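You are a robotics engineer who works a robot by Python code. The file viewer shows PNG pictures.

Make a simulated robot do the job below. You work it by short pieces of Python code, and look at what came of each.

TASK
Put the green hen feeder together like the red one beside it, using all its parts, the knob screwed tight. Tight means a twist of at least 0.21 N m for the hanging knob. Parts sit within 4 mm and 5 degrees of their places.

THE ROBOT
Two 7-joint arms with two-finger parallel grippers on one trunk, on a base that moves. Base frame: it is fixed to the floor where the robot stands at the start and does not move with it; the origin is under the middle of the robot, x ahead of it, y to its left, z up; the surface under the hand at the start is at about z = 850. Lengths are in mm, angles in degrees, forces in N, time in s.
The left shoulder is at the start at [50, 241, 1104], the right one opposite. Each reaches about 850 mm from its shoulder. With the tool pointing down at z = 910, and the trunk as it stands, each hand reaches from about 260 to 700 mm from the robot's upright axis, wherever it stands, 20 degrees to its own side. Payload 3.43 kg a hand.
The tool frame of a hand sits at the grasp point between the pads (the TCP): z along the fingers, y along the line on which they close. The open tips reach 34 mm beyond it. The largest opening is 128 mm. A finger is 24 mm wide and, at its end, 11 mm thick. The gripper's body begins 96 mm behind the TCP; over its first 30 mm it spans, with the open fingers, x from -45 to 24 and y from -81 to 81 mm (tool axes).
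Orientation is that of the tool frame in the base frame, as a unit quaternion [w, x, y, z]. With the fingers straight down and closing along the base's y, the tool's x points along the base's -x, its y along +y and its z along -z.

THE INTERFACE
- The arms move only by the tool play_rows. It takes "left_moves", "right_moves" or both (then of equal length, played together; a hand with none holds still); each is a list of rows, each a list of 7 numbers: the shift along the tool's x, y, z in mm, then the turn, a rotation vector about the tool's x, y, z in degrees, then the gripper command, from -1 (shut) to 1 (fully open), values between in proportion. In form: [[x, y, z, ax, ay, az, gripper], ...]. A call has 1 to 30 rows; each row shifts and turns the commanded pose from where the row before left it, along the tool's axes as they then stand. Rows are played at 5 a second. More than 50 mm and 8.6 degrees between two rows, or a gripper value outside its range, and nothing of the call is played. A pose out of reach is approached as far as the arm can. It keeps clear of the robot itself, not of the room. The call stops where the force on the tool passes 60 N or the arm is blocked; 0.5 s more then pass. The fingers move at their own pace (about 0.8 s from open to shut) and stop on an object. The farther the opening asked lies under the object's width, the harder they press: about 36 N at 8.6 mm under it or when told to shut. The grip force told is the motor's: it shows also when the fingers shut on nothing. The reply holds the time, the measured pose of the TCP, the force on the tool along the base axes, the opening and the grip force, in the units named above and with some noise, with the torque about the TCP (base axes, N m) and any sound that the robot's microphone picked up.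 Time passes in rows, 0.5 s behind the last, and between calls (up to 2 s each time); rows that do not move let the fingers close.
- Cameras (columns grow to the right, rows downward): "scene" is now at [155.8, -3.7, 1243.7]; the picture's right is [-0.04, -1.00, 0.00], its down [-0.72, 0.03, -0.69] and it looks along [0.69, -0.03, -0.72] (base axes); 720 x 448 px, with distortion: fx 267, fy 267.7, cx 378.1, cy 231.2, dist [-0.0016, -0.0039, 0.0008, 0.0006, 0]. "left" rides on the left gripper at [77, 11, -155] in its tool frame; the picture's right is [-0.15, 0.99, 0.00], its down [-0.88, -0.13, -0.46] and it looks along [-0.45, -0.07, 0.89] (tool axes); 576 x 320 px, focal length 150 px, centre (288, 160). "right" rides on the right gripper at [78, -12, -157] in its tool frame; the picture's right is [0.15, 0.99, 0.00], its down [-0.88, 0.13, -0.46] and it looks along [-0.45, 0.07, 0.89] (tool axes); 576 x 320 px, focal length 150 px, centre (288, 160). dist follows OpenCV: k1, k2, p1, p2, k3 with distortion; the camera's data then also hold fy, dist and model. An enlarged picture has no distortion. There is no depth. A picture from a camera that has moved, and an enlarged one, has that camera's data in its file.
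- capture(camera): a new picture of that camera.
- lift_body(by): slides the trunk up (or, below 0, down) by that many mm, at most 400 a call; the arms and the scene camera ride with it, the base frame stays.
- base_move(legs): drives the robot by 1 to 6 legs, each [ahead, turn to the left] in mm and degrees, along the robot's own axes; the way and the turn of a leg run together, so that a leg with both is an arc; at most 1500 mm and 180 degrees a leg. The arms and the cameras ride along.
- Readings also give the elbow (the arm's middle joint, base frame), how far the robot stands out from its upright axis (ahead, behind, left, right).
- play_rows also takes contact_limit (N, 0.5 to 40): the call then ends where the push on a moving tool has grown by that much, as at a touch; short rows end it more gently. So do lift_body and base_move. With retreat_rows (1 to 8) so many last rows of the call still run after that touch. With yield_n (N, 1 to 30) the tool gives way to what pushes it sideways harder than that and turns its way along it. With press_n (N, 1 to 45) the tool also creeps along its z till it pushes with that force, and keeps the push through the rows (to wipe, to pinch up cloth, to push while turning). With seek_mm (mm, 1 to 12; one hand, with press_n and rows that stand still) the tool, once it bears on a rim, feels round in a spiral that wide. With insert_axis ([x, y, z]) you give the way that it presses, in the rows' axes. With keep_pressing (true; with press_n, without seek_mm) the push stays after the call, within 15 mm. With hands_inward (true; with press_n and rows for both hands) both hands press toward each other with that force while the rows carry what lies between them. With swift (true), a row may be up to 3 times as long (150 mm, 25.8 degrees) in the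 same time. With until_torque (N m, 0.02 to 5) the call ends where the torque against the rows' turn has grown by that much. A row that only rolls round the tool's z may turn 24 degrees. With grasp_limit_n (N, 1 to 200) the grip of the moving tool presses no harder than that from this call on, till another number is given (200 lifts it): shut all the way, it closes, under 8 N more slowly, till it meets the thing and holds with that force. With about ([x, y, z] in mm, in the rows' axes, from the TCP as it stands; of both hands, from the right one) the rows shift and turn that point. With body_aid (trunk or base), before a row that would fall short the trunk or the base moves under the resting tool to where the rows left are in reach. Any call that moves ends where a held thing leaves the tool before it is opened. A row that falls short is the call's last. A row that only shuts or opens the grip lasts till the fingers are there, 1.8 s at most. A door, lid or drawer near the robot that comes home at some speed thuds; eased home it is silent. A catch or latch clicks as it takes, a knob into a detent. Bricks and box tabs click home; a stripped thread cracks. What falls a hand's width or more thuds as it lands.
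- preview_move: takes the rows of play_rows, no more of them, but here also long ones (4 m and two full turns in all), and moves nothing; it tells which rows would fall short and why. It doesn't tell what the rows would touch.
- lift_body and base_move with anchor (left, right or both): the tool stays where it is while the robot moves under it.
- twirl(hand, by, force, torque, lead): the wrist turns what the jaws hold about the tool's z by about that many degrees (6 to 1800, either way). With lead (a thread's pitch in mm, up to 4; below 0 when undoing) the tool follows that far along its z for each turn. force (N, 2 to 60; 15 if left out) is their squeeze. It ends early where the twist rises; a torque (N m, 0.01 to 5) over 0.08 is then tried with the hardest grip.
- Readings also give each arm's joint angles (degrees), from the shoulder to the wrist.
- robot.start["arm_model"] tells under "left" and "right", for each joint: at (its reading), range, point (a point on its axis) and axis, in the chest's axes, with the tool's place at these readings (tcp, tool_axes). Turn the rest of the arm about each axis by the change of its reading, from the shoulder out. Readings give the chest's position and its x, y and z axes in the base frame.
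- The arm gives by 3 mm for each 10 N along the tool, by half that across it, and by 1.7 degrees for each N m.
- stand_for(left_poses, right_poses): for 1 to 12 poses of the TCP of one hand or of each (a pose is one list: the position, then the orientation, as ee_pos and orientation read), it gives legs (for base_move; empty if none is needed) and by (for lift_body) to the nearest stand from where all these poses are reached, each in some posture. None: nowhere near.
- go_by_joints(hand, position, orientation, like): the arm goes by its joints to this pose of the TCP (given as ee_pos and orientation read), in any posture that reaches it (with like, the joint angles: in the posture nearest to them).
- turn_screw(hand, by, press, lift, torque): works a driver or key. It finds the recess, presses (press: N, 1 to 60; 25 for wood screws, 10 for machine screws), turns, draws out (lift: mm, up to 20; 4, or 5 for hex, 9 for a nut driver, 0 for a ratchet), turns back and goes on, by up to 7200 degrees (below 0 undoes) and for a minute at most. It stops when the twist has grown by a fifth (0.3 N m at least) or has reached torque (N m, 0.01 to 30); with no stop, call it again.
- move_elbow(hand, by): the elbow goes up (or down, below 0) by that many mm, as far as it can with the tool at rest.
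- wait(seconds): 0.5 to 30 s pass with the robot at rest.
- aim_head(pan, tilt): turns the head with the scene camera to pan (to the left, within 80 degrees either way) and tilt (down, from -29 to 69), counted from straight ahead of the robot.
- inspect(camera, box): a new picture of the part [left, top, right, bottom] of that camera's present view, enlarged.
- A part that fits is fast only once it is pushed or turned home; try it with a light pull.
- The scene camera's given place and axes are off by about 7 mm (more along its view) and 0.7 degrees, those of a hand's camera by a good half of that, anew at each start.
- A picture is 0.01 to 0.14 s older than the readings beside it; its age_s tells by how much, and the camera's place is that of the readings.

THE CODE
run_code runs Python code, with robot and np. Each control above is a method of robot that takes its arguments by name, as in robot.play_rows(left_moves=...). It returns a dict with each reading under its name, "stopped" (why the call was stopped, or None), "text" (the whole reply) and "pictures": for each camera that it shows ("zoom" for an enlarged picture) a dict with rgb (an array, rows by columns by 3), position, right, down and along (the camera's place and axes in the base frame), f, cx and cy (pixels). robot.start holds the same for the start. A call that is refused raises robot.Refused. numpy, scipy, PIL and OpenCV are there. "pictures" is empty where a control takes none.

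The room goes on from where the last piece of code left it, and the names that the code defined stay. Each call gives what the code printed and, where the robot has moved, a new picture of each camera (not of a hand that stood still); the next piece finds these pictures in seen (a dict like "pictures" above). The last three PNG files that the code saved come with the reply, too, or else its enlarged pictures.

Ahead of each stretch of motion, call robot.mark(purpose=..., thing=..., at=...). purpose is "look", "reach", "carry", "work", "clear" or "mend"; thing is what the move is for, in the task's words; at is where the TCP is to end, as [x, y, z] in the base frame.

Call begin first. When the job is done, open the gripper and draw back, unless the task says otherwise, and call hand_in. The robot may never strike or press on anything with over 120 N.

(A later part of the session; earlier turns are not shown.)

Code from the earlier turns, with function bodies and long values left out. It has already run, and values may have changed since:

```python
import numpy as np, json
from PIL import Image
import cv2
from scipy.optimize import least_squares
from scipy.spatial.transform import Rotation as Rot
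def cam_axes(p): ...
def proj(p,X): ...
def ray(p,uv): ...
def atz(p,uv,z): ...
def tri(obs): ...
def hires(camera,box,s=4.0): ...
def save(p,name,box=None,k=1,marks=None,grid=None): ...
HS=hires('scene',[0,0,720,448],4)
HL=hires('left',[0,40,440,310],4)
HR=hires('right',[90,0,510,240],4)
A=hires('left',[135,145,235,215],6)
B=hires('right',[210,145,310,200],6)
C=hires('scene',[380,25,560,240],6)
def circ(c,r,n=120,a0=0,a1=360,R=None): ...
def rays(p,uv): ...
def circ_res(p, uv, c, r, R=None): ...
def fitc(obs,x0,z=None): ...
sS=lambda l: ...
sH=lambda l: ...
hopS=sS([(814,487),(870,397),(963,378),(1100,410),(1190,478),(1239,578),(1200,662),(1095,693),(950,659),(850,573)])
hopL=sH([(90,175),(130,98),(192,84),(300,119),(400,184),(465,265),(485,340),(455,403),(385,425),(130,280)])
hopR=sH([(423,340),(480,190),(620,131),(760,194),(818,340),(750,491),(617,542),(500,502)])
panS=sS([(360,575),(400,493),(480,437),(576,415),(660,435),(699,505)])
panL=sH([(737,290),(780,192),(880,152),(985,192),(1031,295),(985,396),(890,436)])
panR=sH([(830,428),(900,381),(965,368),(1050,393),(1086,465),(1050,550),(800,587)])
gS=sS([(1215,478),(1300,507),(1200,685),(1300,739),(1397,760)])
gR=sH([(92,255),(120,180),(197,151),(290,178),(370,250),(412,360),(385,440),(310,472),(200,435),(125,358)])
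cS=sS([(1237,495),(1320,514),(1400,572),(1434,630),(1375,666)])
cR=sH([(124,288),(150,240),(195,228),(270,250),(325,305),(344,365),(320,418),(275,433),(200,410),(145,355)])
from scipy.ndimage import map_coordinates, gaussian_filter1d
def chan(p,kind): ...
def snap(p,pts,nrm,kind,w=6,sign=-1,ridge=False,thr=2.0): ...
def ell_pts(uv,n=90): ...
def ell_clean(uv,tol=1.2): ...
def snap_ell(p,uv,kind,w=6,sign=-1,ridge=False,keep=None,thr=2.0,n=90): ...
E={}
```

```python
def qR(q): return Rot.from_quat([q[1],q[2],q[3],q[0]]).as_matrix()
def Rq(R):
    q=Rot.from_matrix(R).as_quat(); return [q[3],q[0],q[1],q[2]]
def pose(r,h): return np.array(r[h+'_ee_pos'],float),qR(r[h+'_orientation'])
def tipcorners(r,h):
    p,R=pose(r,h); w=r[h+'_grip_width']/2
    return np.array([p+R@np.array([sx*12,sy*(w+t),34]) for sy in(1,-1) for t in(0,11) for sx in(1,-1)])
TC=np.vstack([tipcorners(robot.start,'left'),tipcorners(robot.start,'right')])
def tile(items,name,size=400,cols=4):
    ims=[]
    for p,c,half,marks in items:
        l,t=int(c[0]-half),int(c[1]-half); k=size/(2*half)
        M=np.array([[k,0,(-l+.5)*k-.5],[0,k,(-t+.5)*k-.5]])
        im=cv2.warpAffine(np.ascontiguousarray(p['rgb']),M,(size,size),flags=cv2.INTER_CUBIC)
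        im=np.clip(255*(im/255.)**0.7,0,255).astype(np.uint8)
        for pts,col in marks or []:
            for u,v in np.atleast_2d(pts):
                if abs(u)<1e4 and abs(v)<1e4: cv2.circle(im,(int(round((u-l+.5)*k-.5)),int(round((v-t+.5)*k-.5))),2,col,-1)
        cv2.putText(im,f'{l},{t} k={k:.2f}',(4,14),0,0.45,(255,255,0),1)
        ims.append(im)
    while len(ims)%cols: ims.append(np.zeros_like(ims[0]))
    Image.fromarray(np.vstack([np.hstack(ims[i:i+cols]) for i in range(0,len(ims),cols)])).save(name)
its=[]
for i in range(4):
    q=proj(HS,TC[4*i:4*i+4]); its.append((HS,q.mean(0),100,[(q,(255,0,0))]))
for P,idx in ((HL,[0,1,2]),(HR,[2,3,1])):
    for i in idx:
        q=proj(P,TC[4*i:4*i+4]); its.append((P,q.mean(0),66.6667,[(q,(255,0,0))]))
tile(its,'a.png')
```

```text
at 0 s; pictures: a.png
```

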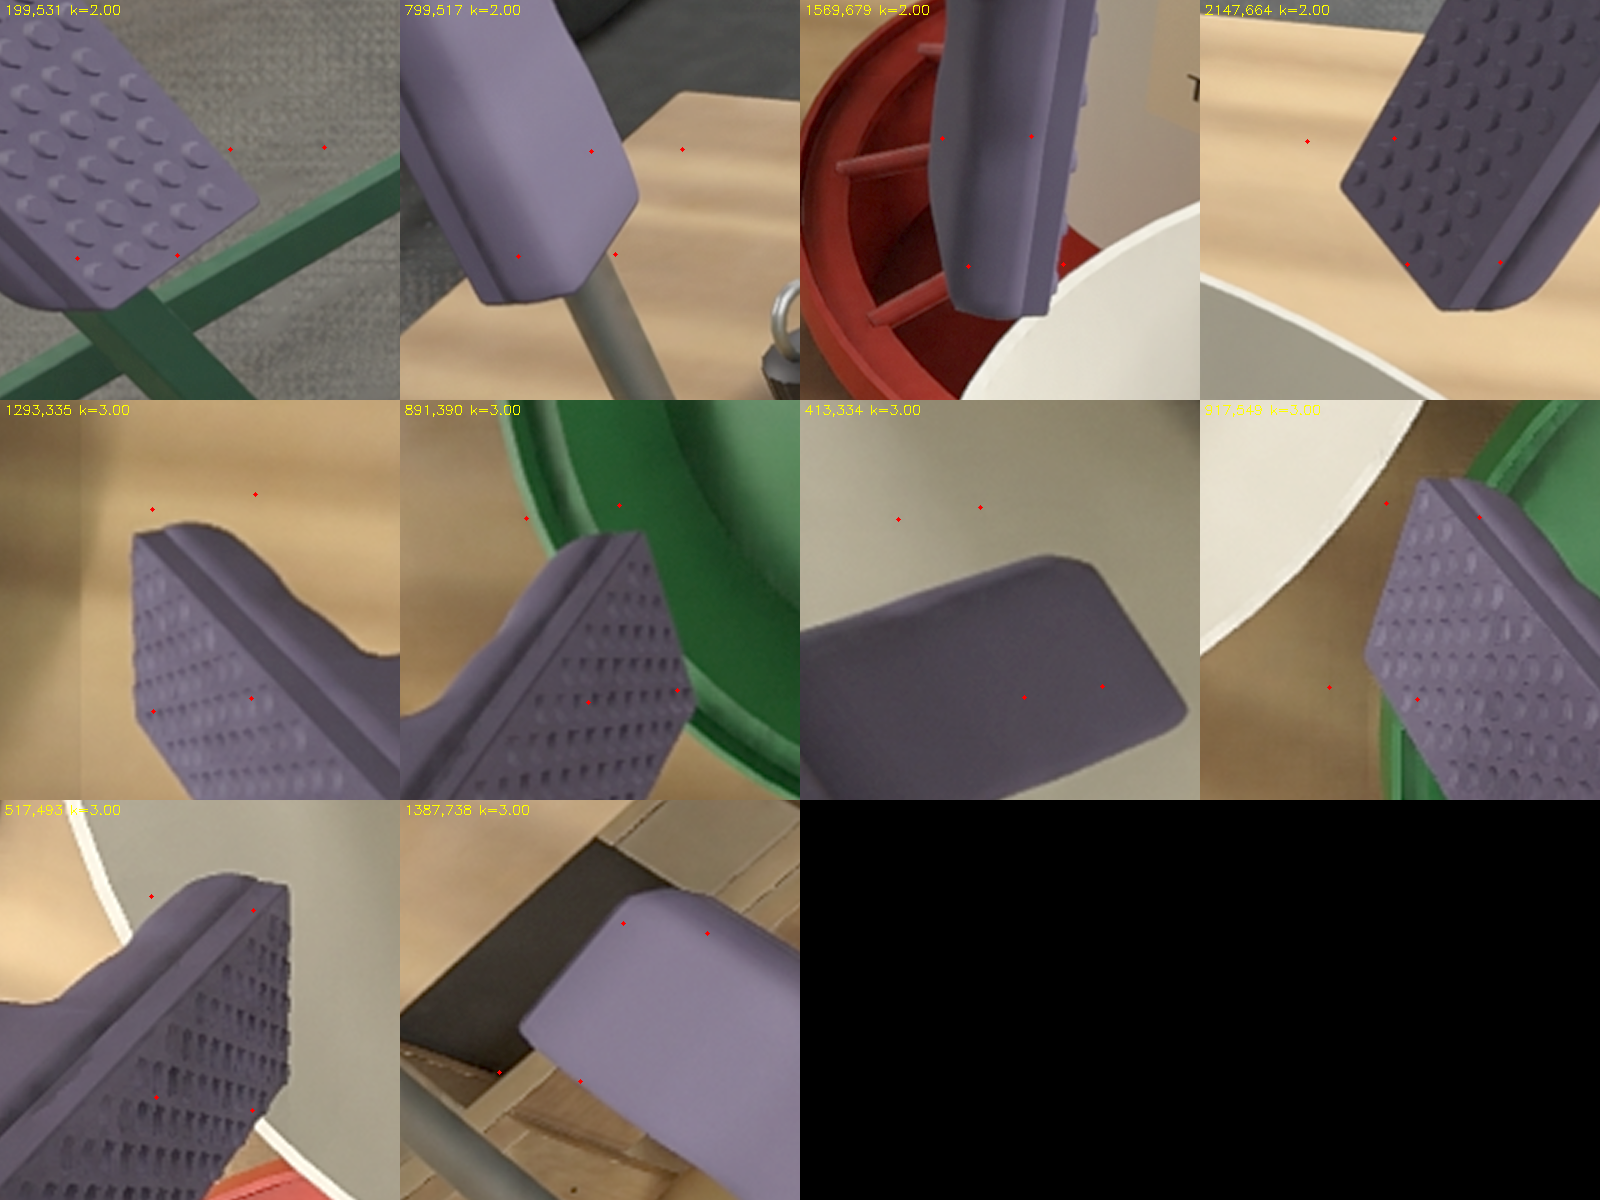

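```python
def t2p(org,k,xy): return np.array(org)+(np.array(xy)+.5)/k-.5
o8=proj(HR,TC[8:12]).mean(0)-66.6667; o8=o8.astype(int); print(o8)
FO=[ # image, reading, hand, sy, sx, uv
 (HS,'left',1,1,t2p((199,531),2,(112,309))),(HS,'left',1,-1,t2p((199,531),2,(260,203))),
 (HS,'left',-1,1,t2p((799,517),2,(83,304))),(HS,'right',1,1,t2p((1569,679),2,(249,315))),
 (HS,'right',-1,1,t2p((2147,664),2,(241,310))),(HS,'right',-1,-1,t2p((2147,664),2,(140,186))),
 (HL,'left',1,1,t2p((1293,335),3,(134,134))),(HL,'left',1,-1,t2p((1293,335),3,(136,318))),
 (HL,'left',-1,1,t2p((891,390),3,(243,132))),(HL,'left',-1,-1,t2p((891,390),3,(297,307))),
 (HR,'right',1,1,t2p(o8,3,(220,79))),(HR,'right',1,-1,t2p(o8,3,(164,257))),
 (HR,'right',-1,1,t2p((517,493),3,(289,86))),(HR,'right',-1,-1,t2p((517,493),3,(291,277)))]
def corr(p,c):
    A=cam_axes(p); q=dict(p)
    q['position']=p['position']+np.array(c[:3])@A
    A2=Rot.from_rotvec(np.radians(c[3:6])).as_matrix().T@A
    q['right'],q['down'],q['along']=A2
    return q
def line_pts(p,a,b,kind,w,n=12,mode='mid'):
    a=np.array(a,float);b=np.array(b,float);T=(b-a)/np.linalg.norm(b-a);N=np.array([-T[1],T[0]])
    P=np.linspace(a,b,n); return P,np.tile(N,(n,1))
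def line_res(p,uv,X0,d):
    q=proj(p,[X0,np.array(X0)+np.array(d)*50]);T=q[1]-q[0];T/=np.linalg.norm(T);e=np.atleast_2d(uv)-q[0]
    return e[:,0]*T[1]-e[:,1]*T[0]
its=[(HS,sS((555,553)),50,None),(HS,sS((452,340)),50,None),(HL,sH((889,297)),50,None),(HL,sH((850,475)),50,None),(HR,sH((903,495)),50,None),(HR,sH((1200,740)),50,None),
(HS,sS((21,676)),50,None),(HL,sH((1309,129)),50,None),(HR,sH((1311,463)),50,None),(HS,sS((1260,352)),50,None),(HR,sH((115,612)),50,None),(HS,sS((469,282)),50,None),
(HS,sS((349,374)),50,None),(HL,sH((1143,462)),50,None),(HR,sH((1070,702)),50,None),(HS,sS((505,347)),50,None)]
tile(its,'a.png')
```

```text
[917 549]
at 0 s; pictures: a.png
```

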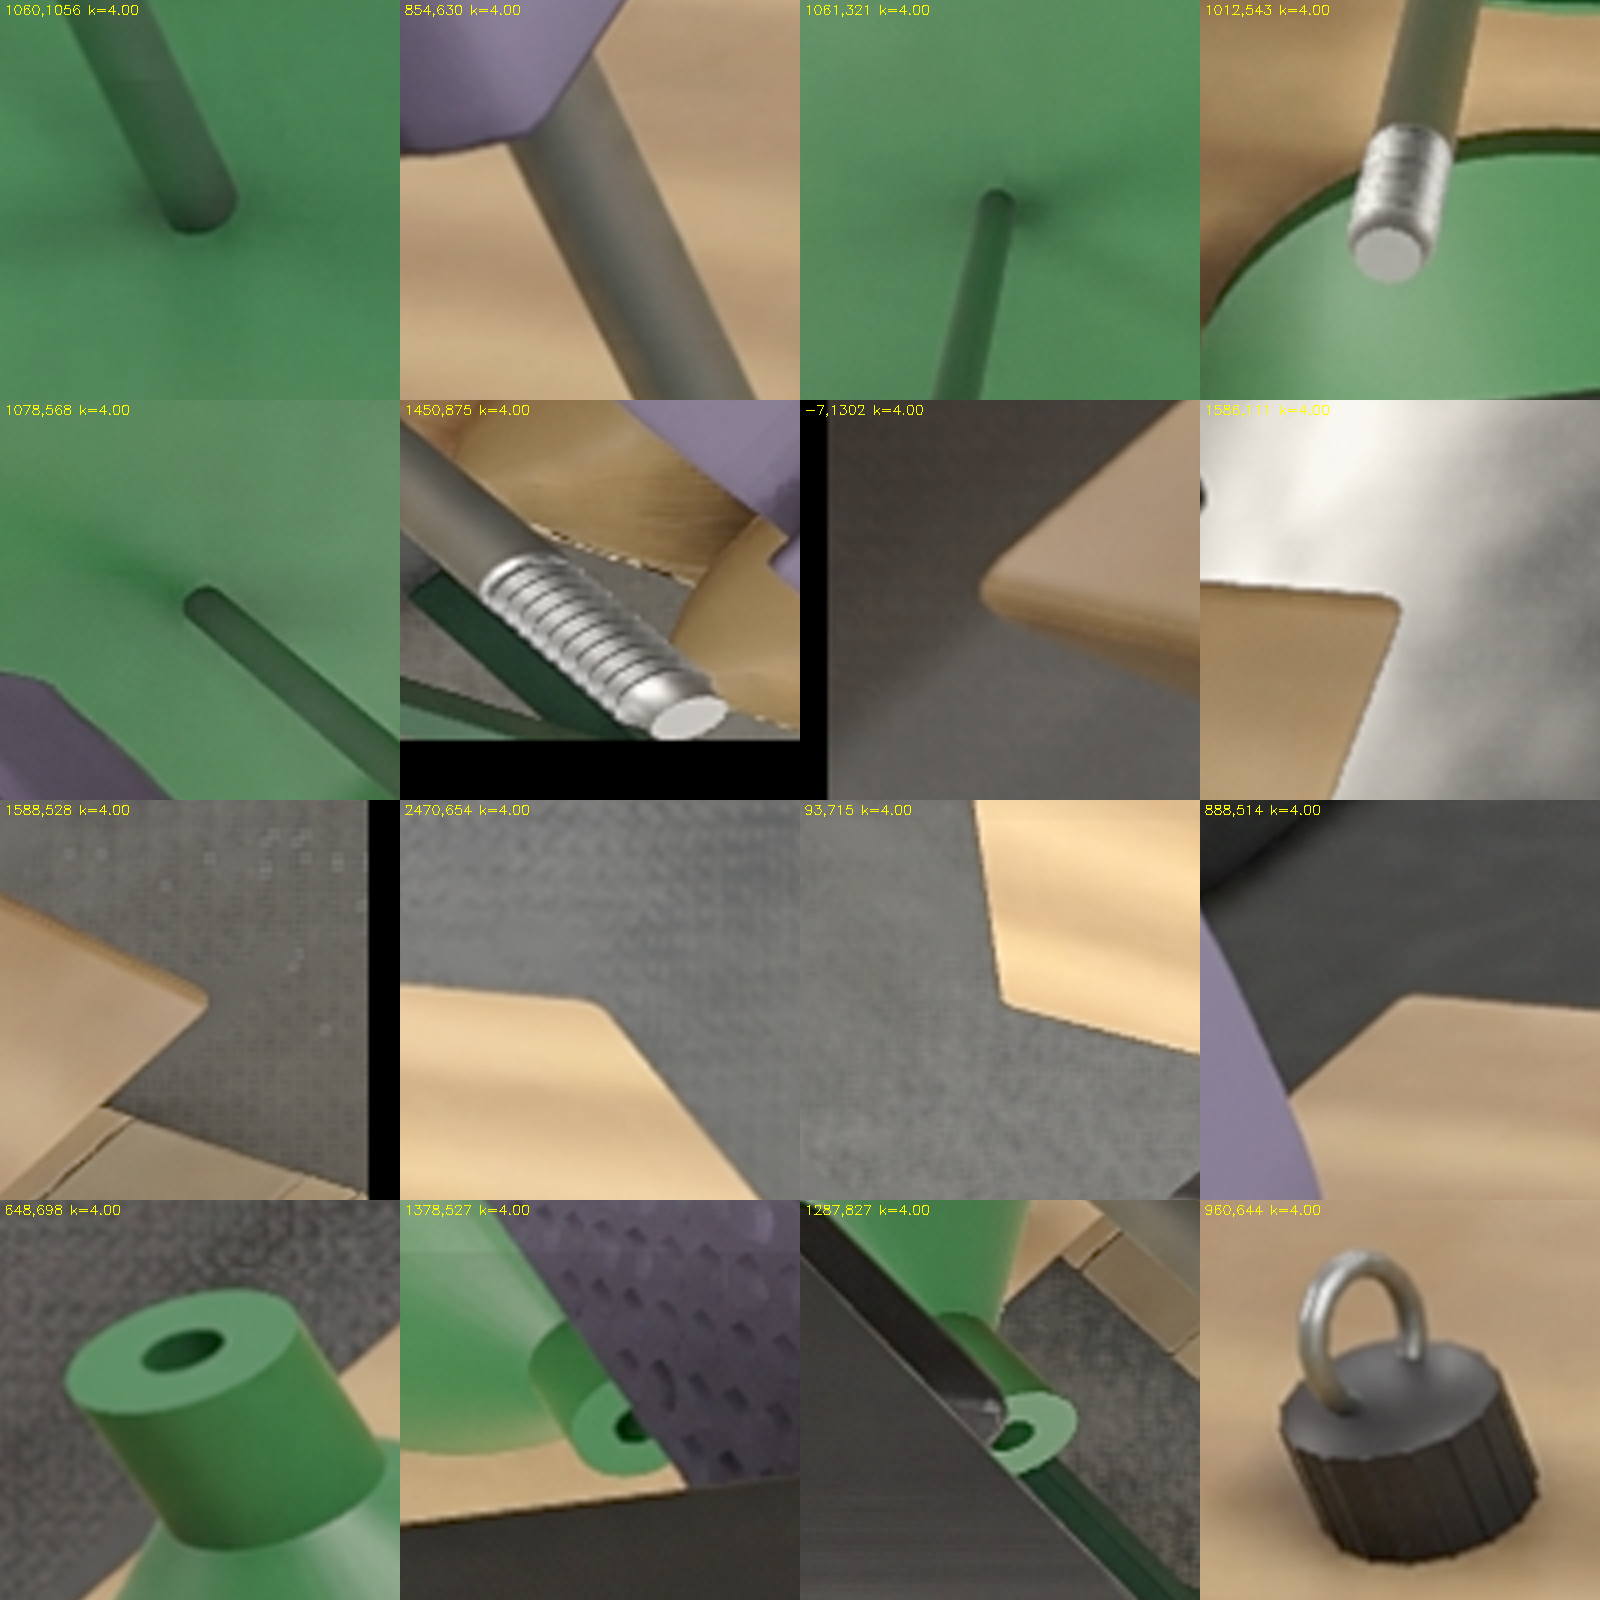

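```python
class BA:
    def __init__(s): s.v={}; s.terms=[]
    def add(s,n,x): 
        if n not in s.v: s.v[n]=np.array(x,float)
    def solve(s,free=None):
        names=list(s.v) if free is None else free; sz=[len(s.v[n]) for n in names]
        def unpack(x):
            d=dict(s.v);i=0
            for n,k in zip(names,sz): d[n]=x[i:i+k];i+=k
            return d
        f=lambda x:(lambda d:np.concatenate([np.ravel(t(d)) for _,t in s.terms]))(unpack(x))
        so=least_squares(f,np.concatenate([s.v[n] for n in names]),loss='soft_l1',f_scale=2.0,x_scale='jac',max_nfev=60)
        s.v=unpack(so.x)
        try: cov=np.linalg.inv(so.jac.T@so.jac); s.sd=unpack(np.sqrt(np.abs(np.diag(cov))))
        except Exception: s.sd=None
        s.names=names
    def report(s,terms=True,names=None):
        for n in names or s.names: print(n,np.array2string(s.v[n],precision=2),'+-',np.array2string(s.sd[n],precision=2) if s.sd else '')
        if terms: print(' '.join(f'{n}:{np.sqrt(np.mean(np.square(t(s.v)))):.1f}' for n,t in s.terms))
ba=BA()
for c in('scene','left','right'):
    ba.add(c,np.zeros(6)); sg=np.array([4,4,6,.45,.45,.45])*(1 if c=='scene' else .6)
    ba.terms.append(('prior'+c,lambda d,c=c,sg=sg:d[c]/sg))
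def CP(p,d):
    q=corr(p,d[p['cam']])
    if 'id' in p: q=corr(q,d[p['id']])
    return q
def newimg(p,id,st=.3,sr=.05):
    p['id']=id; ba.add(id,np.zeros(6)); ba.terms.append(('n'+id,lambda d:d[id]/np.array([st]*3+[sr]*3)))
def addpt(name,p,uv,X,sg=1.0): ba.terms.append((name,lambda d:(proj(CP(p,d),X(d))[0]-uv)/sg))
def addc(name,p,uv,C,sg=1.0):
    w=sg*np.sqrt(max(len(uv)/8,1))
    ba.terms.append((name,lambda d:circ_res(CP(p,d),uv,C(d)[:3],C(d)[3])/w))
ba.add('fing',[11.5,0,34]); ba.terms.append(('fingp',lambda d:(d['fing']-[11.5,0,34])/[1,.7,.5]))
for h in('left','right'):
    ba.add('e'+h,np.zeros(6)); ba.terms.append(('e'+h,lambda d,h=h:d['e'+h]/[.5,.5,.5,.1,.1,.1]))
newimg(HS,'S0');newimg(HL,'L0');newimg(HR,'R0')
def fpt(d,r,h,sy,sx):
    p,R=pose(r,h); return p+R@np.array([sx*d['fing'][0],sy*(r[h+'_grip_width']/2+d['fing'][1]),d['fing'][2]])
for p,h,sy,sx,uv in FO:
    addpt('f',p,uv,lambda d,h=h,sy=sy,sx=sx,p=p:fpt(d,robot.start,h,sy,sx)+(d['e'+h][:3] if p is HS else 0),1.2)
ba.add('tz',[848]); ba.add('hop',[326,-140,1035,98]); ba.add('pan',[437,164,890,131]); ba.add('rod',[437,164,1136]); ba.add('guard',[371,-435,126])
ba.add('cone',[617,389,923]); ba.add('k1',[347,540]); ba.add('k2',[690,-660]); ba.add('floor',[3.]); ba.terms.append(('floor',lambda d:(d['floor']-3)/1))
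for k,p in(('S',HS),('L',HL),('R',HR)):
    addc('hop'+k,p,E['hop'+k],lambda d:d['hop']); addc('pan'+k,p,E['pan'+k],lambda d:d['pan'])
addc('gR',HR,E['gR'],lambda d:[*d['guard'][:2],d['tz'][0]+3,d['guard'][2]],1.5)
addc('gS',HS,E['gS'],lambda d:[*d['guard'][:2],d['tz'][0]+3,d['guard'][2]],2)
rb=lambda d:[*d['pan'][:2],d['tz'][0]+d['floor'][0]]
addpt('rbS',HS,t2p((1060,1056),4,(201,205)),rb); addpt('rbL',HL,t2p((1061,321),4,(197,207)),rb); addpt('rbR',HR,t2p((1078,568),4,(203,205)),rb)
addpt('rtL',HL,t2p((1012,543),4,(189,254)),lambda d:d['rod']); addpt('rtR',HR,t2p((1450,875),4,(290,317)),lambda d:d['rod'])
ba.terms.append(('vert',lambda d:(d['rod'][:2]-d['pan'][:2])/.3))
ba.terms.append(('rodS',lambda d:line_res(CP(HS,d),[t2p((854,630),4,(298,398)),t2p((854,630),4,(192,190))],d['rod'],[0,0,-1])))
for p,o,xy in((HS,(-7,1302),(190,182)),(HL,(1586,111),(198,200)),(HR,(1588,528),(208,203))): addpt('k1',p,t2p(o,4,xy),lambda d:[*d['k1'],d['tz'][0]-1],2)
for p,o,xy in((HS,(2470,654),(200,201)),(HR,(93,715),(202,202))): addpt('k2',p,t2p(o,4,xy),lambda d:[*d['k2'],d['tz'][0]-1],1.5)
for p,o,xy in((HS,(648,698),(183,151)),(HL,(1378,527),(232,226)),(HR,(1287,827),(212,235))): addpt('cone',p,t2p(o,4,xy),lambda d:d['cone'],.8)
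import time; t0=time.time(); ba.solve(); print(time.time()-t0); ba.report()
```

```text
14.148809671401978
scene [ 3.28 -5.09  6.93  0.31 -0.31  0.09] +- [0.52 0.66 0.74 0.1  0.08 0.07]
left [  0.54  -0.32 -10.35   0.3   -0.26   0.51] +- [0.46 0.59 0.87 0.11 0.08 0.08]
right [-3.99  3.05 -3.08 -0.12 -0.03  0.07] +- [0.48 0.55 0.83 0.1  0.09 0.08]
fing [11.55  0.86 34.22] +- [0.12 0.17 0.51]
eleft [ 0.11 -0.21 -0.67 -0.   -0.   -0.  ] +- [0.42 0.44 0.47 0.1  0.1  0.1 ]
eright [-0.04 -0.09 -0.13 -0.    0.   -0.  ] +- [0.38 0.37 0.38 0.1  0.1  0.1 ]
S0 [ 0.02 -0.02  0.02  0.   -0.    0.  ] +- [0.3  0.3  0.3  0.05 0.05 0.05]
L0 [ 0.01 -0.01 -0.04  0.01 -0.01  0.01] +- [0.3  0.3  0.3  0.05 0.05 0.05]
R0 [-0.05  0.04 -0.02 -0.   -0.    0.  ] +- [0.3  0.3  0.3  0.05 0.05 0.05]
tz [848.65] +- [1.36]
hop [ 323.16 -132.04 1049.4    91.48] +- [0.35 0.29 0.75 0.17]
pan [438.89 160.72 898.57 129.61] +- [0.49 0.34 1.04 0.31]
rod [ 438.85  160.6  1138.95] +- [0.46 0.3  0.79]
guard [ 374.7  -438.18  126.94] +- [0.86 1.55 0.56]
cone [625.76 391.34 921.91] +- [1.54 1.27 1.56]
k1 [350.03 539.15] +- [0.93 1.65]
k2 [ 710.71 -668.16] +- [2.28 2.73]
floor [2.3] +- [0.91]
priorscene:0.9 priorleft:1.5 priorright:0.9 fingp:0.7 eleft:0.6 eright:0.1 nS0:0.1 nL0:0.2 nR0:0.1 f:0.4 f:0.8 f:0.4 f:0.3 f:0.3 f:0.1 f:0.5 f:0.2 f:0.5 f:0.8 f:0.2 f:0.6 f:0.4 f:0.4 floor:0.7 hopS:0.2 panS:0.6 hopL:0.1 panL:0.3 hopR:0.2 panR:0.5 gR:0.2 gS:0.5 rbS:0.8 rbL:0.7 rbR:0.3 rtL:0.8 rtR:0.6 vert:0.3 rodS:1.1 k1:0.4 k1:0.2 k1:1.0 k2:0.4 k2:0.4 cone:0.7 cone:1.0 cone:0.6
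at 0 s; pictures: none, as the robot has not moved
```

```python
cS,cL,cR=[CP(p,ba.v) for p in(HS,HL,HR)]
its=[(HS,(760,815),133.333,None),(HS,(1304,725),177.78,None),(HS,(1297,663),50,None),(HS,(1010,695),50,None)]
tile(its,'a.png',size=800,cols=2)
tile([(HR,(315,390),228.57,None),(HS,(2640,1230),320,None),(HS,(1880,1400),266.67,None),(HL,(700,290),160,None)],'b.png',size=800,cols=2)
```

```text
at 0 s; pictures: a.png, b.png
```

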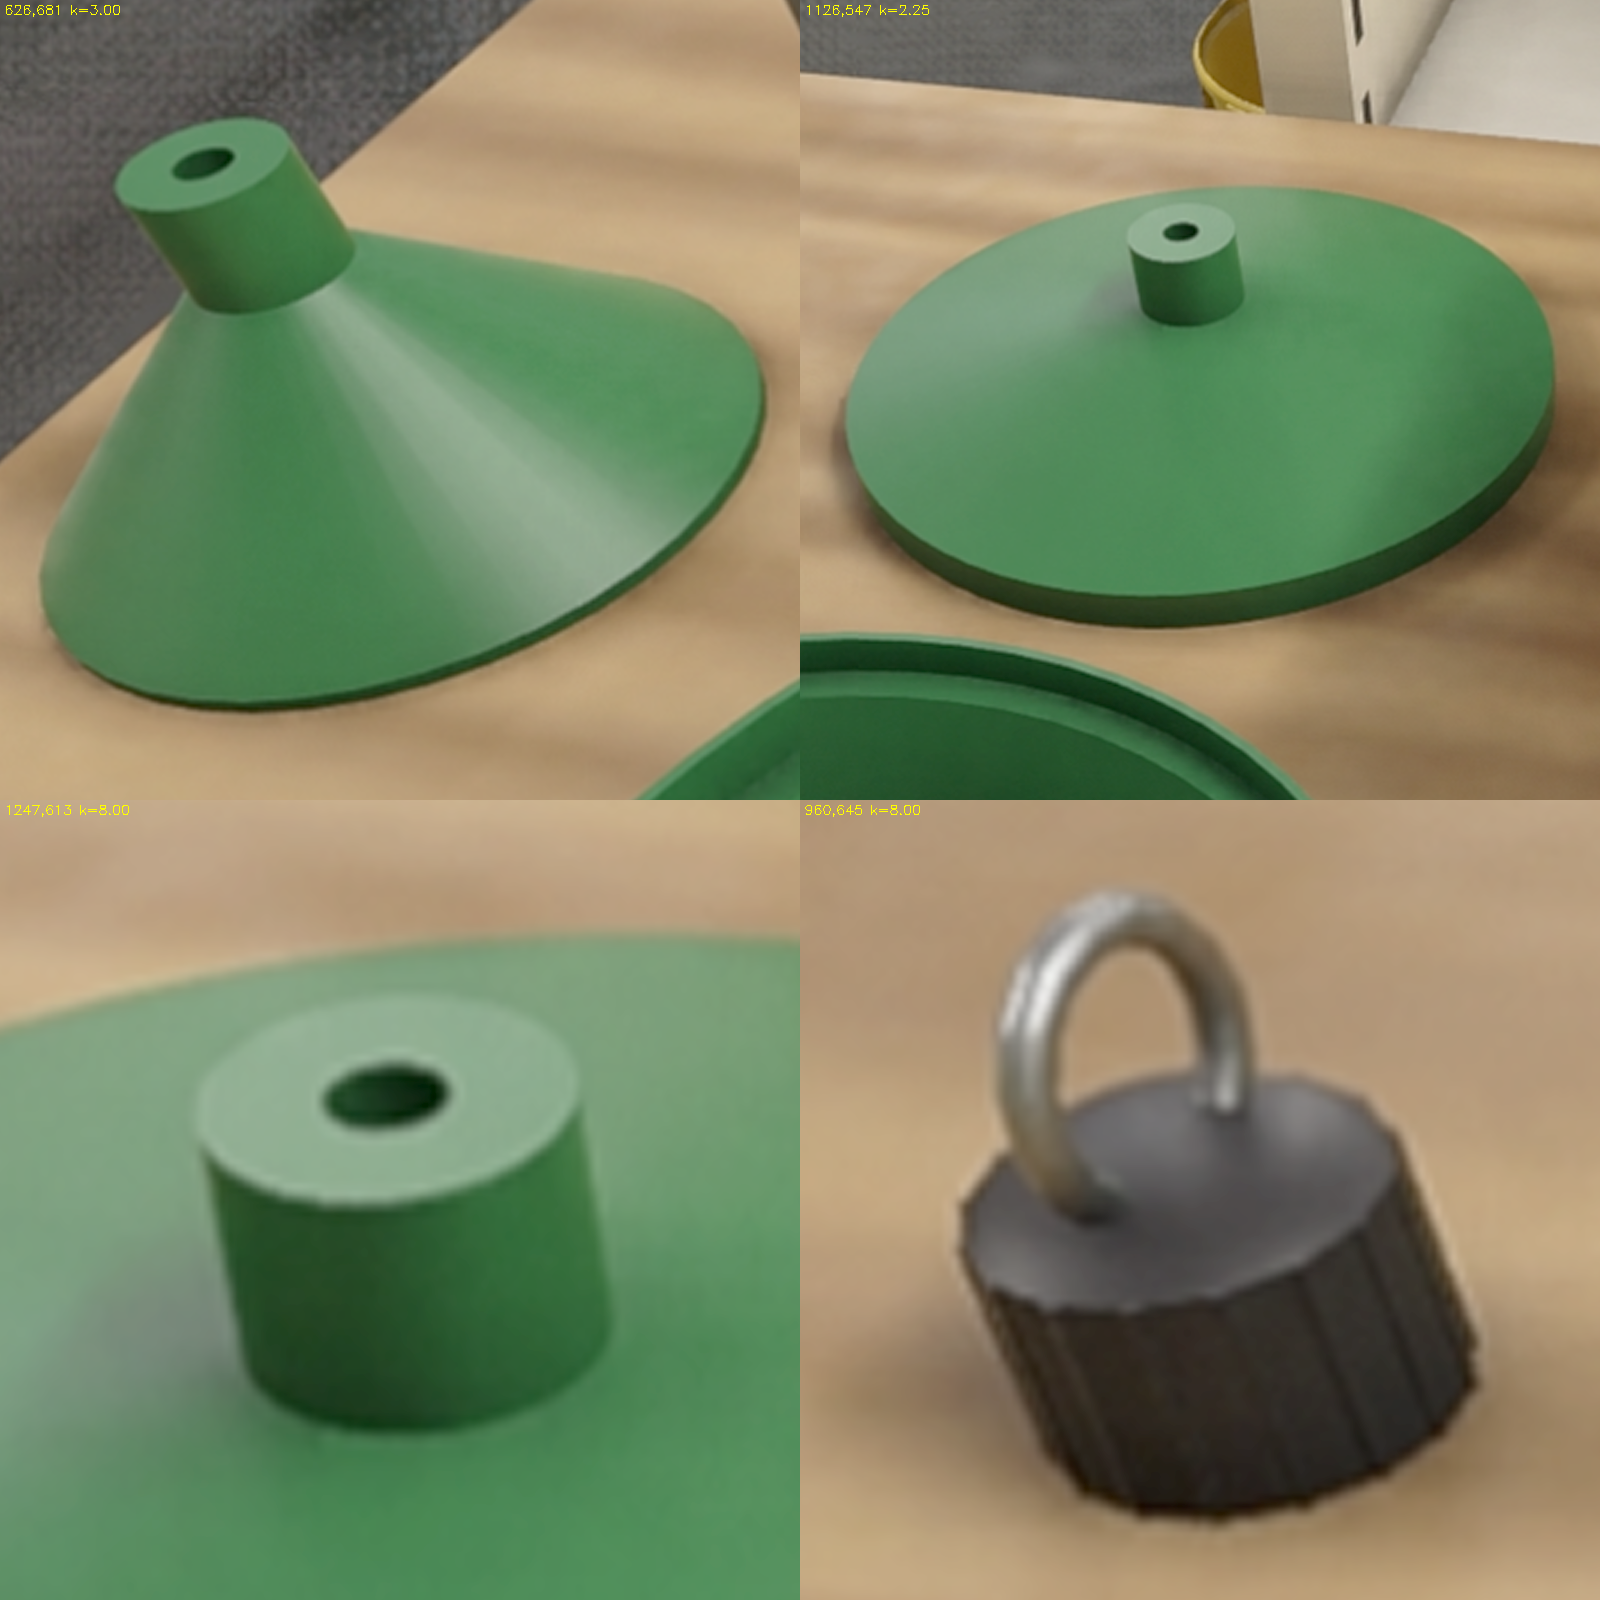

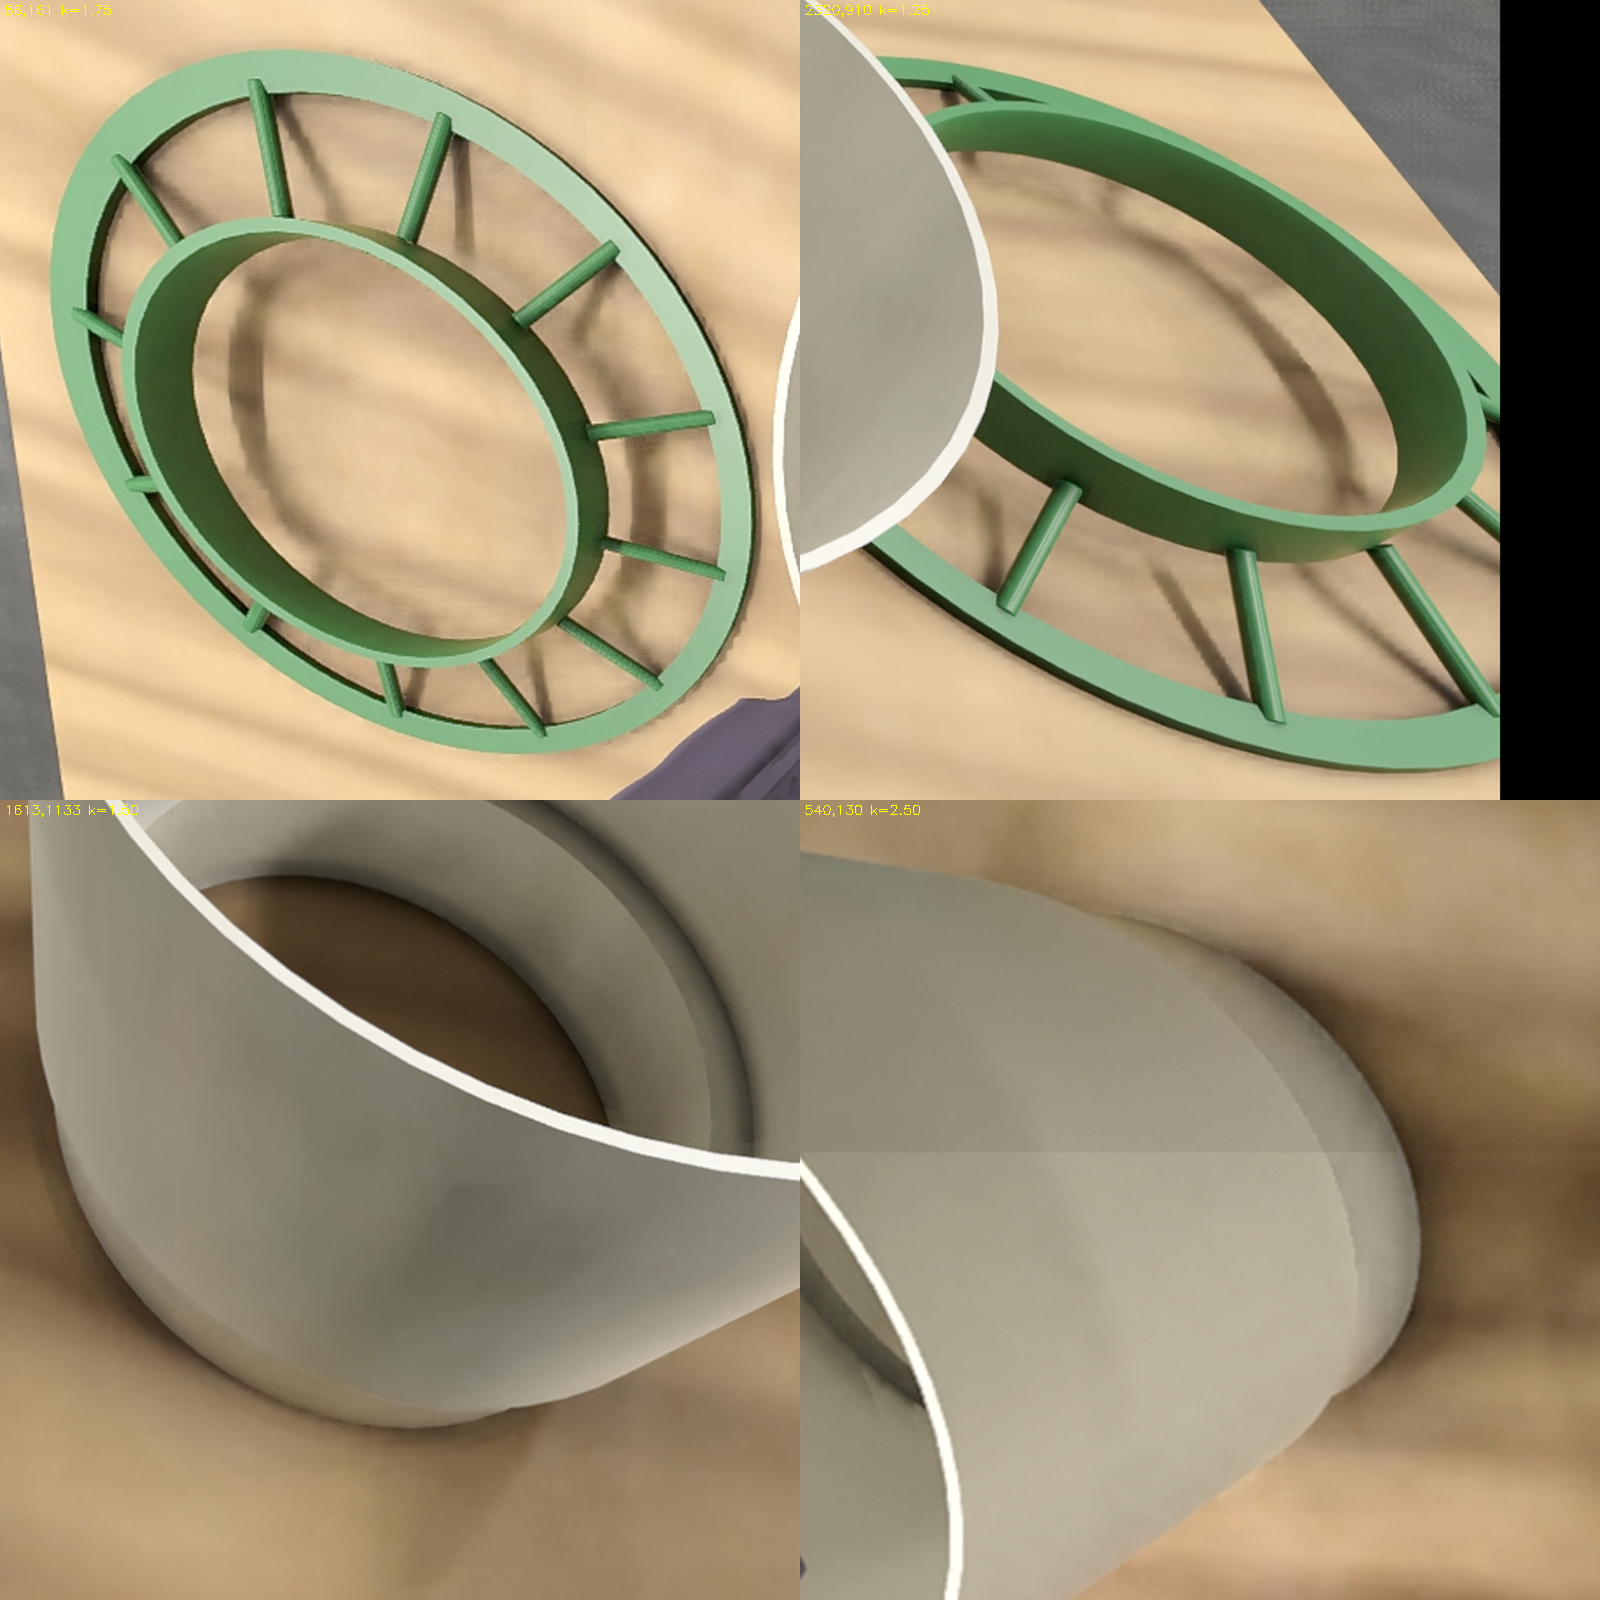

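```python
TZ=849.0
def coax(circles,x0,fixz={},same={},fixxy=None):
    # circles: name->(obs list, z0, r0)
    names=list(circles)
    def un(x):
        d={n:[x[2+2*i],x[3+2*i]] for i,n in enumerate(names)}
        for n,z in fixz.items(): d[n][0]=z
        for n,m in same.items(): d[n][1]=d[m][1]
        return d
    xi=np.array(list(x0)+[v for n in names for v in circles[n][1:]],float)
    def f(x):
        d=un(x); xy=x[:2] if fixxy is None else fixxy
        return np.concatenate([circ_res(p,uv,[*xy,d[n][0]],d[n][1]) for n in names for p,uv in circles[n][0]]+[1e-3*(x-xi)])
    s=least_squares(f,xi); d=un(s.x)
    print('xy',s.x[:2] if fixxy is None else fixxy,{n:np.round(v,1).tolist() for n,v in d.items()},'rms %.2f'%np.sqrt(np.mean(s.fun**2)))
    return s.x[:2],d
o=(626,681);k=3
print('cone');coax({'base':([(cS,t2p(o,k,[(60,655),(130,695),(250,712),(400,692),(550,637),(680,555),(750,470)]))],TZ,65),
 'top':([(cS,t2p(o,k,[(115,186),(150,143),(235,118),(287,138),(262,180),(200,207),(150,211)]))],922,14),
 'bore':([(cS,t2p(o,k,[(172,169),(210,148),(235,158),(195,180)]))],922,5),
 'nb':([(cS,t2p(o,k,[(200,306),(240,315),(300,302),(345,272)]))],902,14)},[625,391],fixz={'base':TZ},same={'nb':'top'})
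o=(1126,547);k=2.25;o2=(1247,613)
print('lid');coax({'base':([(cS,t2p(o,k,[(80,520),(200,597),(360,627),(520,600),(650,540),(730,465)]))],TZ,97),
 'sk':([(cS,t2p(o,k,[(46,410),(130,290),(280,215),(460,186),(650,228),(754,370),(650,508),(360,596),(130,535)]))],860,97),
 'top':([(cS,t2p(o2,8,[(195,312),(280,220),(410,192),(530,220),(581,285),(500,375),(360,407),(240,380)]))],905,14),
 'nb':([(cS,t2p(o2,8,[(260,585),(320,622),(410,634),(520,614),(595,562)]))],885,14)},[700,100],fixz={'base':TZ},same={'nb':'top','sk':'base'})
o=(960,645)
print('knob');coax({'base':([(cS,t2p(o,8,[(260,665),(340,713),(420,719),(510,704),(590,668),(660,605)]))],TZ,17),
 'top':([(cS,t2p(o,8,[(162,420),(195,485),(290,512),(420,498),(520,460),(598,360),(565,300),(500,277)]))],872,17)},[723,283],fixz={'base':TZ},same={'top':'base'})
o=(86,161);k=1.75;o2=(2320,910)
print('guard');coax({'out':([(cR,E['gR']),(cS,E['gS'])],TZ+3,127),
 'in':([(cR,t2p(o,k,[(330,92),(520,163),(660,305),(722,500),(690,645),(470,722),(87,270),(180,112)]))],TZ+3,112),
 'cto':([(cR,t2p(o,k,[(122,370),(150,272),(220,225),(290,217),(400,246),(500,333),(560,430),(579,520),(550,620),(430,667),(300,630),(190,538)])),(cS,t2p(o2,1.25,[(205,100),(400,162),(600,300),(686,430),(640,510),(540,531),(330,486),(200,410)]))],890,74),
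 'cti':([(cR,t2p(o,k,[(135,370),(200,245),(290,231),(400,259),(550,440),(567,520),(430,656),(300,616)])),(cS,t2p(o2,1.25,[(205,111),(400,175),(667,430),(540,516),(330,474)]))],890,70),
 'cb':([(cR,t2p(o,k,[(192,370),(220,280),(230,510),(330,607),(450,640)])),(cS,t2p(o2,1.25,[(185,150),(350,200),(520,320),(598,450)]))],870,70)},[375,-438],fixz={'out':TZ+3,'in':TZ+3},same={'cb':'cti'})
print('hopper');coax({'bot':([(cS,t2p((1613,1133),1.5,[(70,380),(150,505),(280,595),(400,627),(480,620)])),(cL,t2p((540,130),2.5,[(380,135),(500,210),(590,330),(620,440),(590,550)]))],TZ,68),
 'sh':([(cS,t2p((1613,1133),1.5,[(38,220),(110,425),(230,530),(400,597),(560,603),(650,567)])),(cL,t2p((540,130),2.5,[(200,85),(330,130),(450,228),(530,360),(558,480),(540,580)]))],890,76)},[323,-132],fixxy=ba.v['hop'][:2])
print('red');coax({'sk':([(cS,sS([(1089,225),(1060,192),(1040,258),(985,263),(900,253)])),(cL,sH([(308,608),(335,570),(400,558),(480,576),(340,667)]))],1075,97),
 'skb':([(cS,sS([(985,278),(900,268),(1050,268)])),(cL,sH([(400,545),(480,562)]))],1065,97),
 'pan':([(cL,sH([(474,448),(500,406),(560,385),(640,400)])),(cS,sS([(780,397),(795,355),(1025,378)])),(cR,sH([(674,600),(660,552)]))],898,130),
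 'kb':([(cS,np.array([(380+x/5.4,25+y/5.4) for x,y in [(510,254),(570,271),(625,262)]])*4)],1120,17),
 'kt':([(cS,np.array([(380+x/5.4,25+y/5.4) for x,y in [(526,162),(590,182),(657,170)]])*4),(cL,sH([(342,742),(370,735),(397,750)]))],1140,17)},[604,-185],same={'skb':'sk','kb':'kt'})
print('ring feet',atz(cS,t2p((960,645),8,(290,410)),876),atz(cS,t2p((960,645),8,(425,305)),876))
sp=[(255,85),(443,118),(614,246),(712,416),(722,576),(660,687),(542,733),(398,713),(250,628),(130,485),(76,313),(118,160)]
P=np.array([atz(cR,t2p((86,161),1.75,s),TZ+5) for s in sp])-[374.7,-438.2,0]
print(np.degrees(np.arctan2(P[:,1],P[:,0])),np.hypot(P[:,0],P[:,1]))
print('edge',[atz(cS,sS(u),TZ) for u in[(21,676),(400,760),(880,870),(469,282),(1260,352)]])
```

```text
cone
xy [627.8 393.2] {'base': [849.0, 61.2], 'top': [920.1, 13.1], 'bore': [920.1, 4.8], 'nb': [897.9, 13.1]} rms 0.37
lid
xy [723.7 100.6] {'base': [849.0, 95.3], 'sk': [858.7, 95.3], 'top': [902.0, 14.6], 'nb': [868.4, 14.6]} rms 2.07
knob
xy [737.9 284.3] {'base': [849.0, 16.1], 'top': [868.0, 16.1]} rms 0.17
guard
xy [ 374.5 -438. ] {'out': [852.0, 126.8], 'in': [852.0, 115.9], 'cto': [881.2, 77.1], 'cti': [881.6, 73.0], 'cb': [860.8, 73.0]} rms 2.11
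hopper
xy [ 323.2 -132. ] {'bot': [855.6, 70.3], 'sh': [899.1, 78.4]} rms 1.70
red
xy [ 590.1 -178.1] {'sk': [1081.4, 96.7], 'skb': [1071.0, 96.7], 'pan': [897.3, 130.6], 'kb': [1124.6, 16.1], 'kt': [1144.6, 16.1]} rms 1.94
ring feet [723.5 284.2 876. ] [737.3 278.  876. ]
[-165.9  164.3  134.4  104.9   74.7   45.2   15.2  -14.9  -45.4  -76.
 -106.2 -136.3] [117.3 117.7 118.3 118.3 117.5 117.7 115.9 115.2 115.6 116.1 116.7 117.2]
edge [array([347.2, 534. , 849. ]), array([278.1, 227.8, 849. ]), array([206.9, -80.2, 849. ]), array([945.1, 401.8, 849. ]), array([ 709. , -666.6,  849. ])]
at 0 s; pictures: none, as the robot has not moved
```

```python
TL=hires('left',[60,0,420,90],4); TR=hires('right',[230,0,480,100],4)
save(TL,'a.png',grid=100); save(TR,'b.png',grid=100)
print([atz(cS,sS(u),20) for u in[(500,835),(480,790),(300,750),(183,843)]])
r=robot.stand_for(left_poses=[[738,284,886,0,0,1,0]])
print(r['text'] if isinstance(r,dict) and 'text' in r else r)
r=robot.preview_move(left_moves=[[-346,81,257,0,0,0,1]])
print(r)
```

```text
[array([379.2, 478. ,  20. ]), array([456.6, 540. ,  20. ]), array([546.5, 942.1,  20. ]), array([ 390.9, 1074.9,   20. ])]
legs: [[0.0, 63.4], [167.7, 0.0], [0.0, -93.4]]
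by: 100.0
{'stopped': None, 'text': 'left hand would fall short: row 1 (row 1: the arm is stretched; short by 104.0 mm and 0.0 degrees; no clear posture reaches the last pose from here; it does with the base 200.0 mm ahead and 0.0 to the left; with body_aid the robot looks for a place from which the rows are in reach)', 'left hand would fall short': 'row 1 (row 1: the arm is stretched; short by 104.0 mm and 0.0 degrees; no clear posture reaches the last pose from here; it does with the base 200.0 mm ahead and 0.0 to the left; with body_aid the robot looks for a place from which the rows are in reach)', 'pictures': {}}
at 0 s; pictures: scene, a.png, b.png
```

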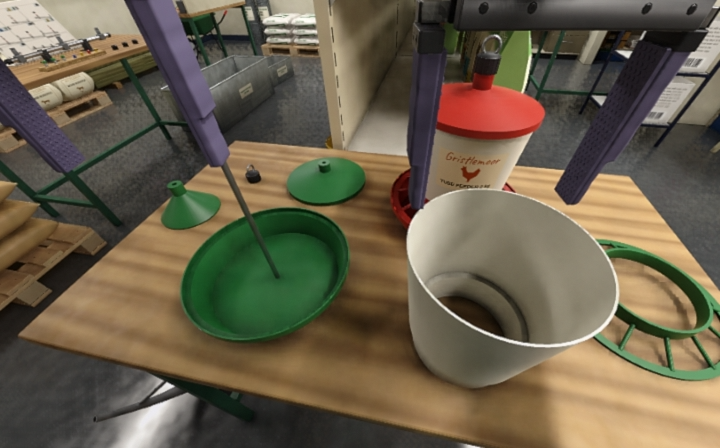

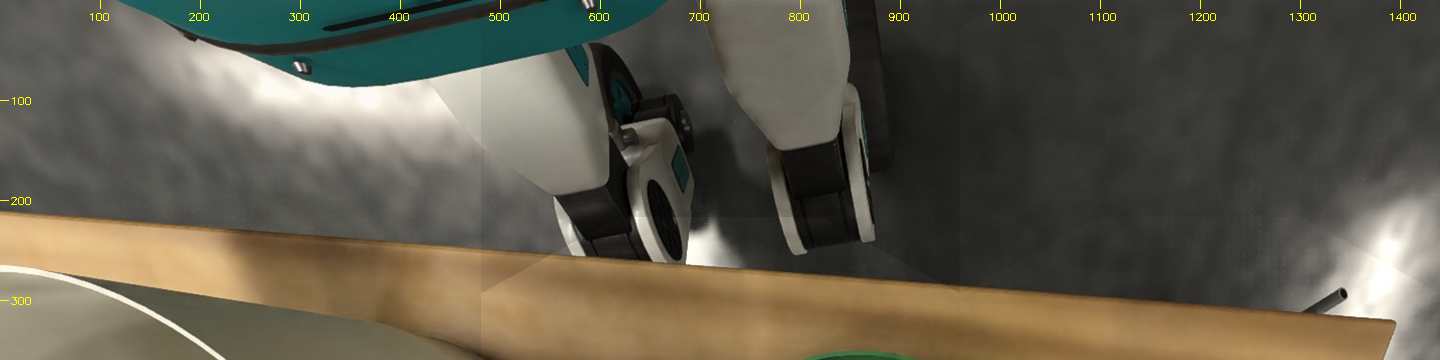

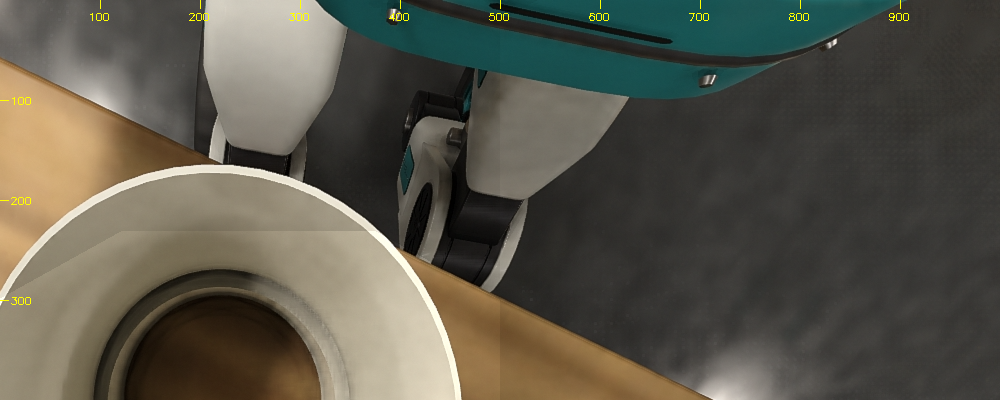

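```python
tl,tr=corr(TL,ba.v['left']),corr(TR,ba.v['right'])
print('screw R',tri([(tl,(303,68)),(tr,(393,14))]),'screw L',tri([(tl,(589,2)),(tr,(709,79))]))
print('left knee cover',tri([(tl,(779,149)),(tr,(468,190))]),tri([(tl,(838,143)),(tr,(527,199))]))
print('right knee cover',tri([(tl,(555,196)),(tr,(227,146))]),tri([(tl,(608,184)),(tr,(292,153))]))
print('knee front',tri([(tl,(873,240)),(tr,(492,290))]))
for z in(850,900,950,1000): print(z,atz(tr,(520,70),z),atz(tr,(660,97),z),atz(tl,(360,86),z),atz(tl,(500,66),z))
# arm model
AM=robot.start['arm_model']
def fk(h,q):
    m=AM[h]; R=np.eye(3); t=np.zeros(3); pts=[]
    for i in range(7):
        P=np.array(m['point'][i]); a=np.array(m['axis'][i]); a=a/np.linalg.norm(a)
        pts.append(R@P+t)
        Ri=Rot.from_rotvec(a*np.radians(q[i]-m['at'][i])).as_matrix()
        t=R@(P-Ri@P)+t; R=R@Ri
    return R@np.array(m['tcp'])+t,R@np.array(m['tool_axes']).T,np.array(pts)
def toolR(az,tilt,roll=0,lean=0):
    # az: heading of fingers, tilt from straight down; camera on the low side
    R0=np.array([[-1,0,0],[0,1,0],[0,0,-1.]])
    return Rot.from_euler('z',az,degrees=True).as_matrix()@Rot.from_euler('x',lean,degrees=True).as_matrix()@Rot.from_euler('y',-tilt,degrees=True).as_matrix()@R0@Rot.from_euler('z',roll,degrees=True).as_matrix()
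def ikall(h,p,R,chest=(0,0,1230),heading=0,n=30):
    Rc=Rot.from_euler('z',heading,degrees=True).as_matrix()
    pc=Rc.T@(np.array(p)-chest); Rl=Rc.T@R; rg=np.array(AM[h]['range']); out=[]
    rs=np.random.RandomState(0)
    for i in range(n):
        q0=rs.uniform(rg[:,0],rg[:,1])
        f=lambda q:(lambda a:np.r_[a[0]-pc,Rot.from_matrix(a[1]@Rl.T).as_rotvec()*200])(fk(h,q))
        s=least_squares(f,q0,bounds=(rg[:,0],rg[:,1]),max_nfev=40)
        if s.cost<.5: out.append((s.x,Rc@fk(h,s.x)[2][3]+chest))
    return out
np.set_printoptions(precision=2); print(toolR(0,55)); np.set_printoptions(precision=1)
for q,e in sorted(ikall('right',[465,90,925],toolR(20,38),n=20),key=lambda a:a[1][2]): print(q,e)
```

```text
screw R (array([136.5, -77.6, 900.3]), [0.7, 0.7]) screw L (array([136.9,  78.9, 901.5]), [0.4, 0.4])
left knee cover (array([105.5,  98.7, 489. ]), [0.0, 0.0]) (array([107.5, 163.3, 490.5]), [3.2, 3.2])
right knee cover (array([ 104.6, -162.9,  481.3]), [0.2, 0.2]) (array([105. , -94.7, 494.3]), [1.9, 1.9])
knee front (array([188.2, 181.8, 416.5]), [5.0, 5.0])
850 [128.7   4.1 850. ] [128.3  84.7 850. ] [128.6 -85.3 850. ] [133.1  -0.  850. ]
900 [145.9 -11.8 900. ] [145.6  59.5 900. ] [148.3 -52.5 900. ] [152.4  23.5 900. ]
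950 [163.2 -27.7 950. ] [162.8  34.2 950. ] [168.1 -19.8 950. ] [171.6  46.9 950. ]
1000 [ 180.4  -43.6 1000. ] [ 180.1    9.  1000. ] [ 187.8   13.  1000. ] [ 190.9   70.4 1000. ]
[[-0.57  0.    0.82]
 [ 0.    1.    0.  ]
 [-0.82  0.   -0.57]]
[  12.9  -20.4  -39.5  102.4  160.4   88.6 -165.1] [ 128.9 -121.2  954.5]
[ 42.6   2.2 -66.9 102.4  11.3 -91.5  52.8] [ 265.9 -234.8 1006.7]
[ 44.6   3.  -68.8 102.4  13.1 -91.   55. ] [ 273.1 -238.9 1013.8]
[  76.3    6.5  -99.   102.4 -143.8   77.   -95.1] [ 350.7 -256.6 1153.5]
[  79.4    5.9 -101.9  102.4   38.   -75.1   87.6] [ 354.3 -253.7 1168.7]
[  82.7    5.1 -105.1  102.4 -140.1   72.9  -89.6] [ 357.3 -249.6 1185.3]
[  91.7    2.  -113.6  102.4 -135.2   66.3  -81.9] [ 360.6 -233.5 1231.1]
at 0 s; pictures: none, as the robot has not moved
```

```python
robot.mark(purpose='reach',thing='green feeder parts: raise the trunk to work above the rod',at=[392,203,1263])
last=robot.lift_body(by=120)
print(last['text'])
HS1=hires('scene',[0,0,720,448],4)
HL1=hires('left',[0,40,440,310],4)
HR1=hires('right',[90,0,510,260],4)
R1=robot.capture(camera='scene'); print(R1.keys())
save(HS1,'a.png',k=0.5); save(HL1,'b.png',k=0.8); save(HR1,'c.png',k=0.8)
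```

```text
t: 2.0
left_ee_pos: [390.5, 202.4, 1262.9]
left_orientation: [0.0, -0.001, 1.0, 0.0]
left_contact_force: [-0.4, -0.4, 0.8]
left_torque: [0.0, 0.0, -0.02]
left_grip_width: 128.0
left_finger_force: 0.0
left_joint angles: [123.6, 41.4, -83.0, 95.4, 120.4, -115.0, 62.6]
left_elbow: [251.8, 431.1, 1361.1]
right_ee_pos: [354.0, -119.3, 1238.2]
right_orientation: [-0.001, 0.002, 1.0, 0.0]
right_contact_force: [1.0, 0.4, -0.3]
right_torque: [0.02, 0.02, -0.04]
right_grip_width: 128.2
right_finger_force: 0.0
right_joint angles: [112.8, 30.4, -69.1, 102.8, -60.9, 115.1, -97.1]
right_elbow: [300.7, -381.8, 1338.2]
trunk travel left (down, up): [-395.0, 6.0]
robot x, y, heading: [0.1, -0.1, 0.1]
stands out: [438.0, 280.0, 497.0, 448.0]
chest position: [-0.6, -0.3, 1224.5]
chest axes: [[1.0, 0.0, -0.0002], [0.0, 1.0, 0.0], [0.0002, 0.0, 1.0]]
head pan, tilt: [-2.4, 46.3]
dict_keys(['stopped', 'text', 'taken', 'pictures'])
at 2 s; pictures: scene, right, left, a.png, b.png, c.png
```

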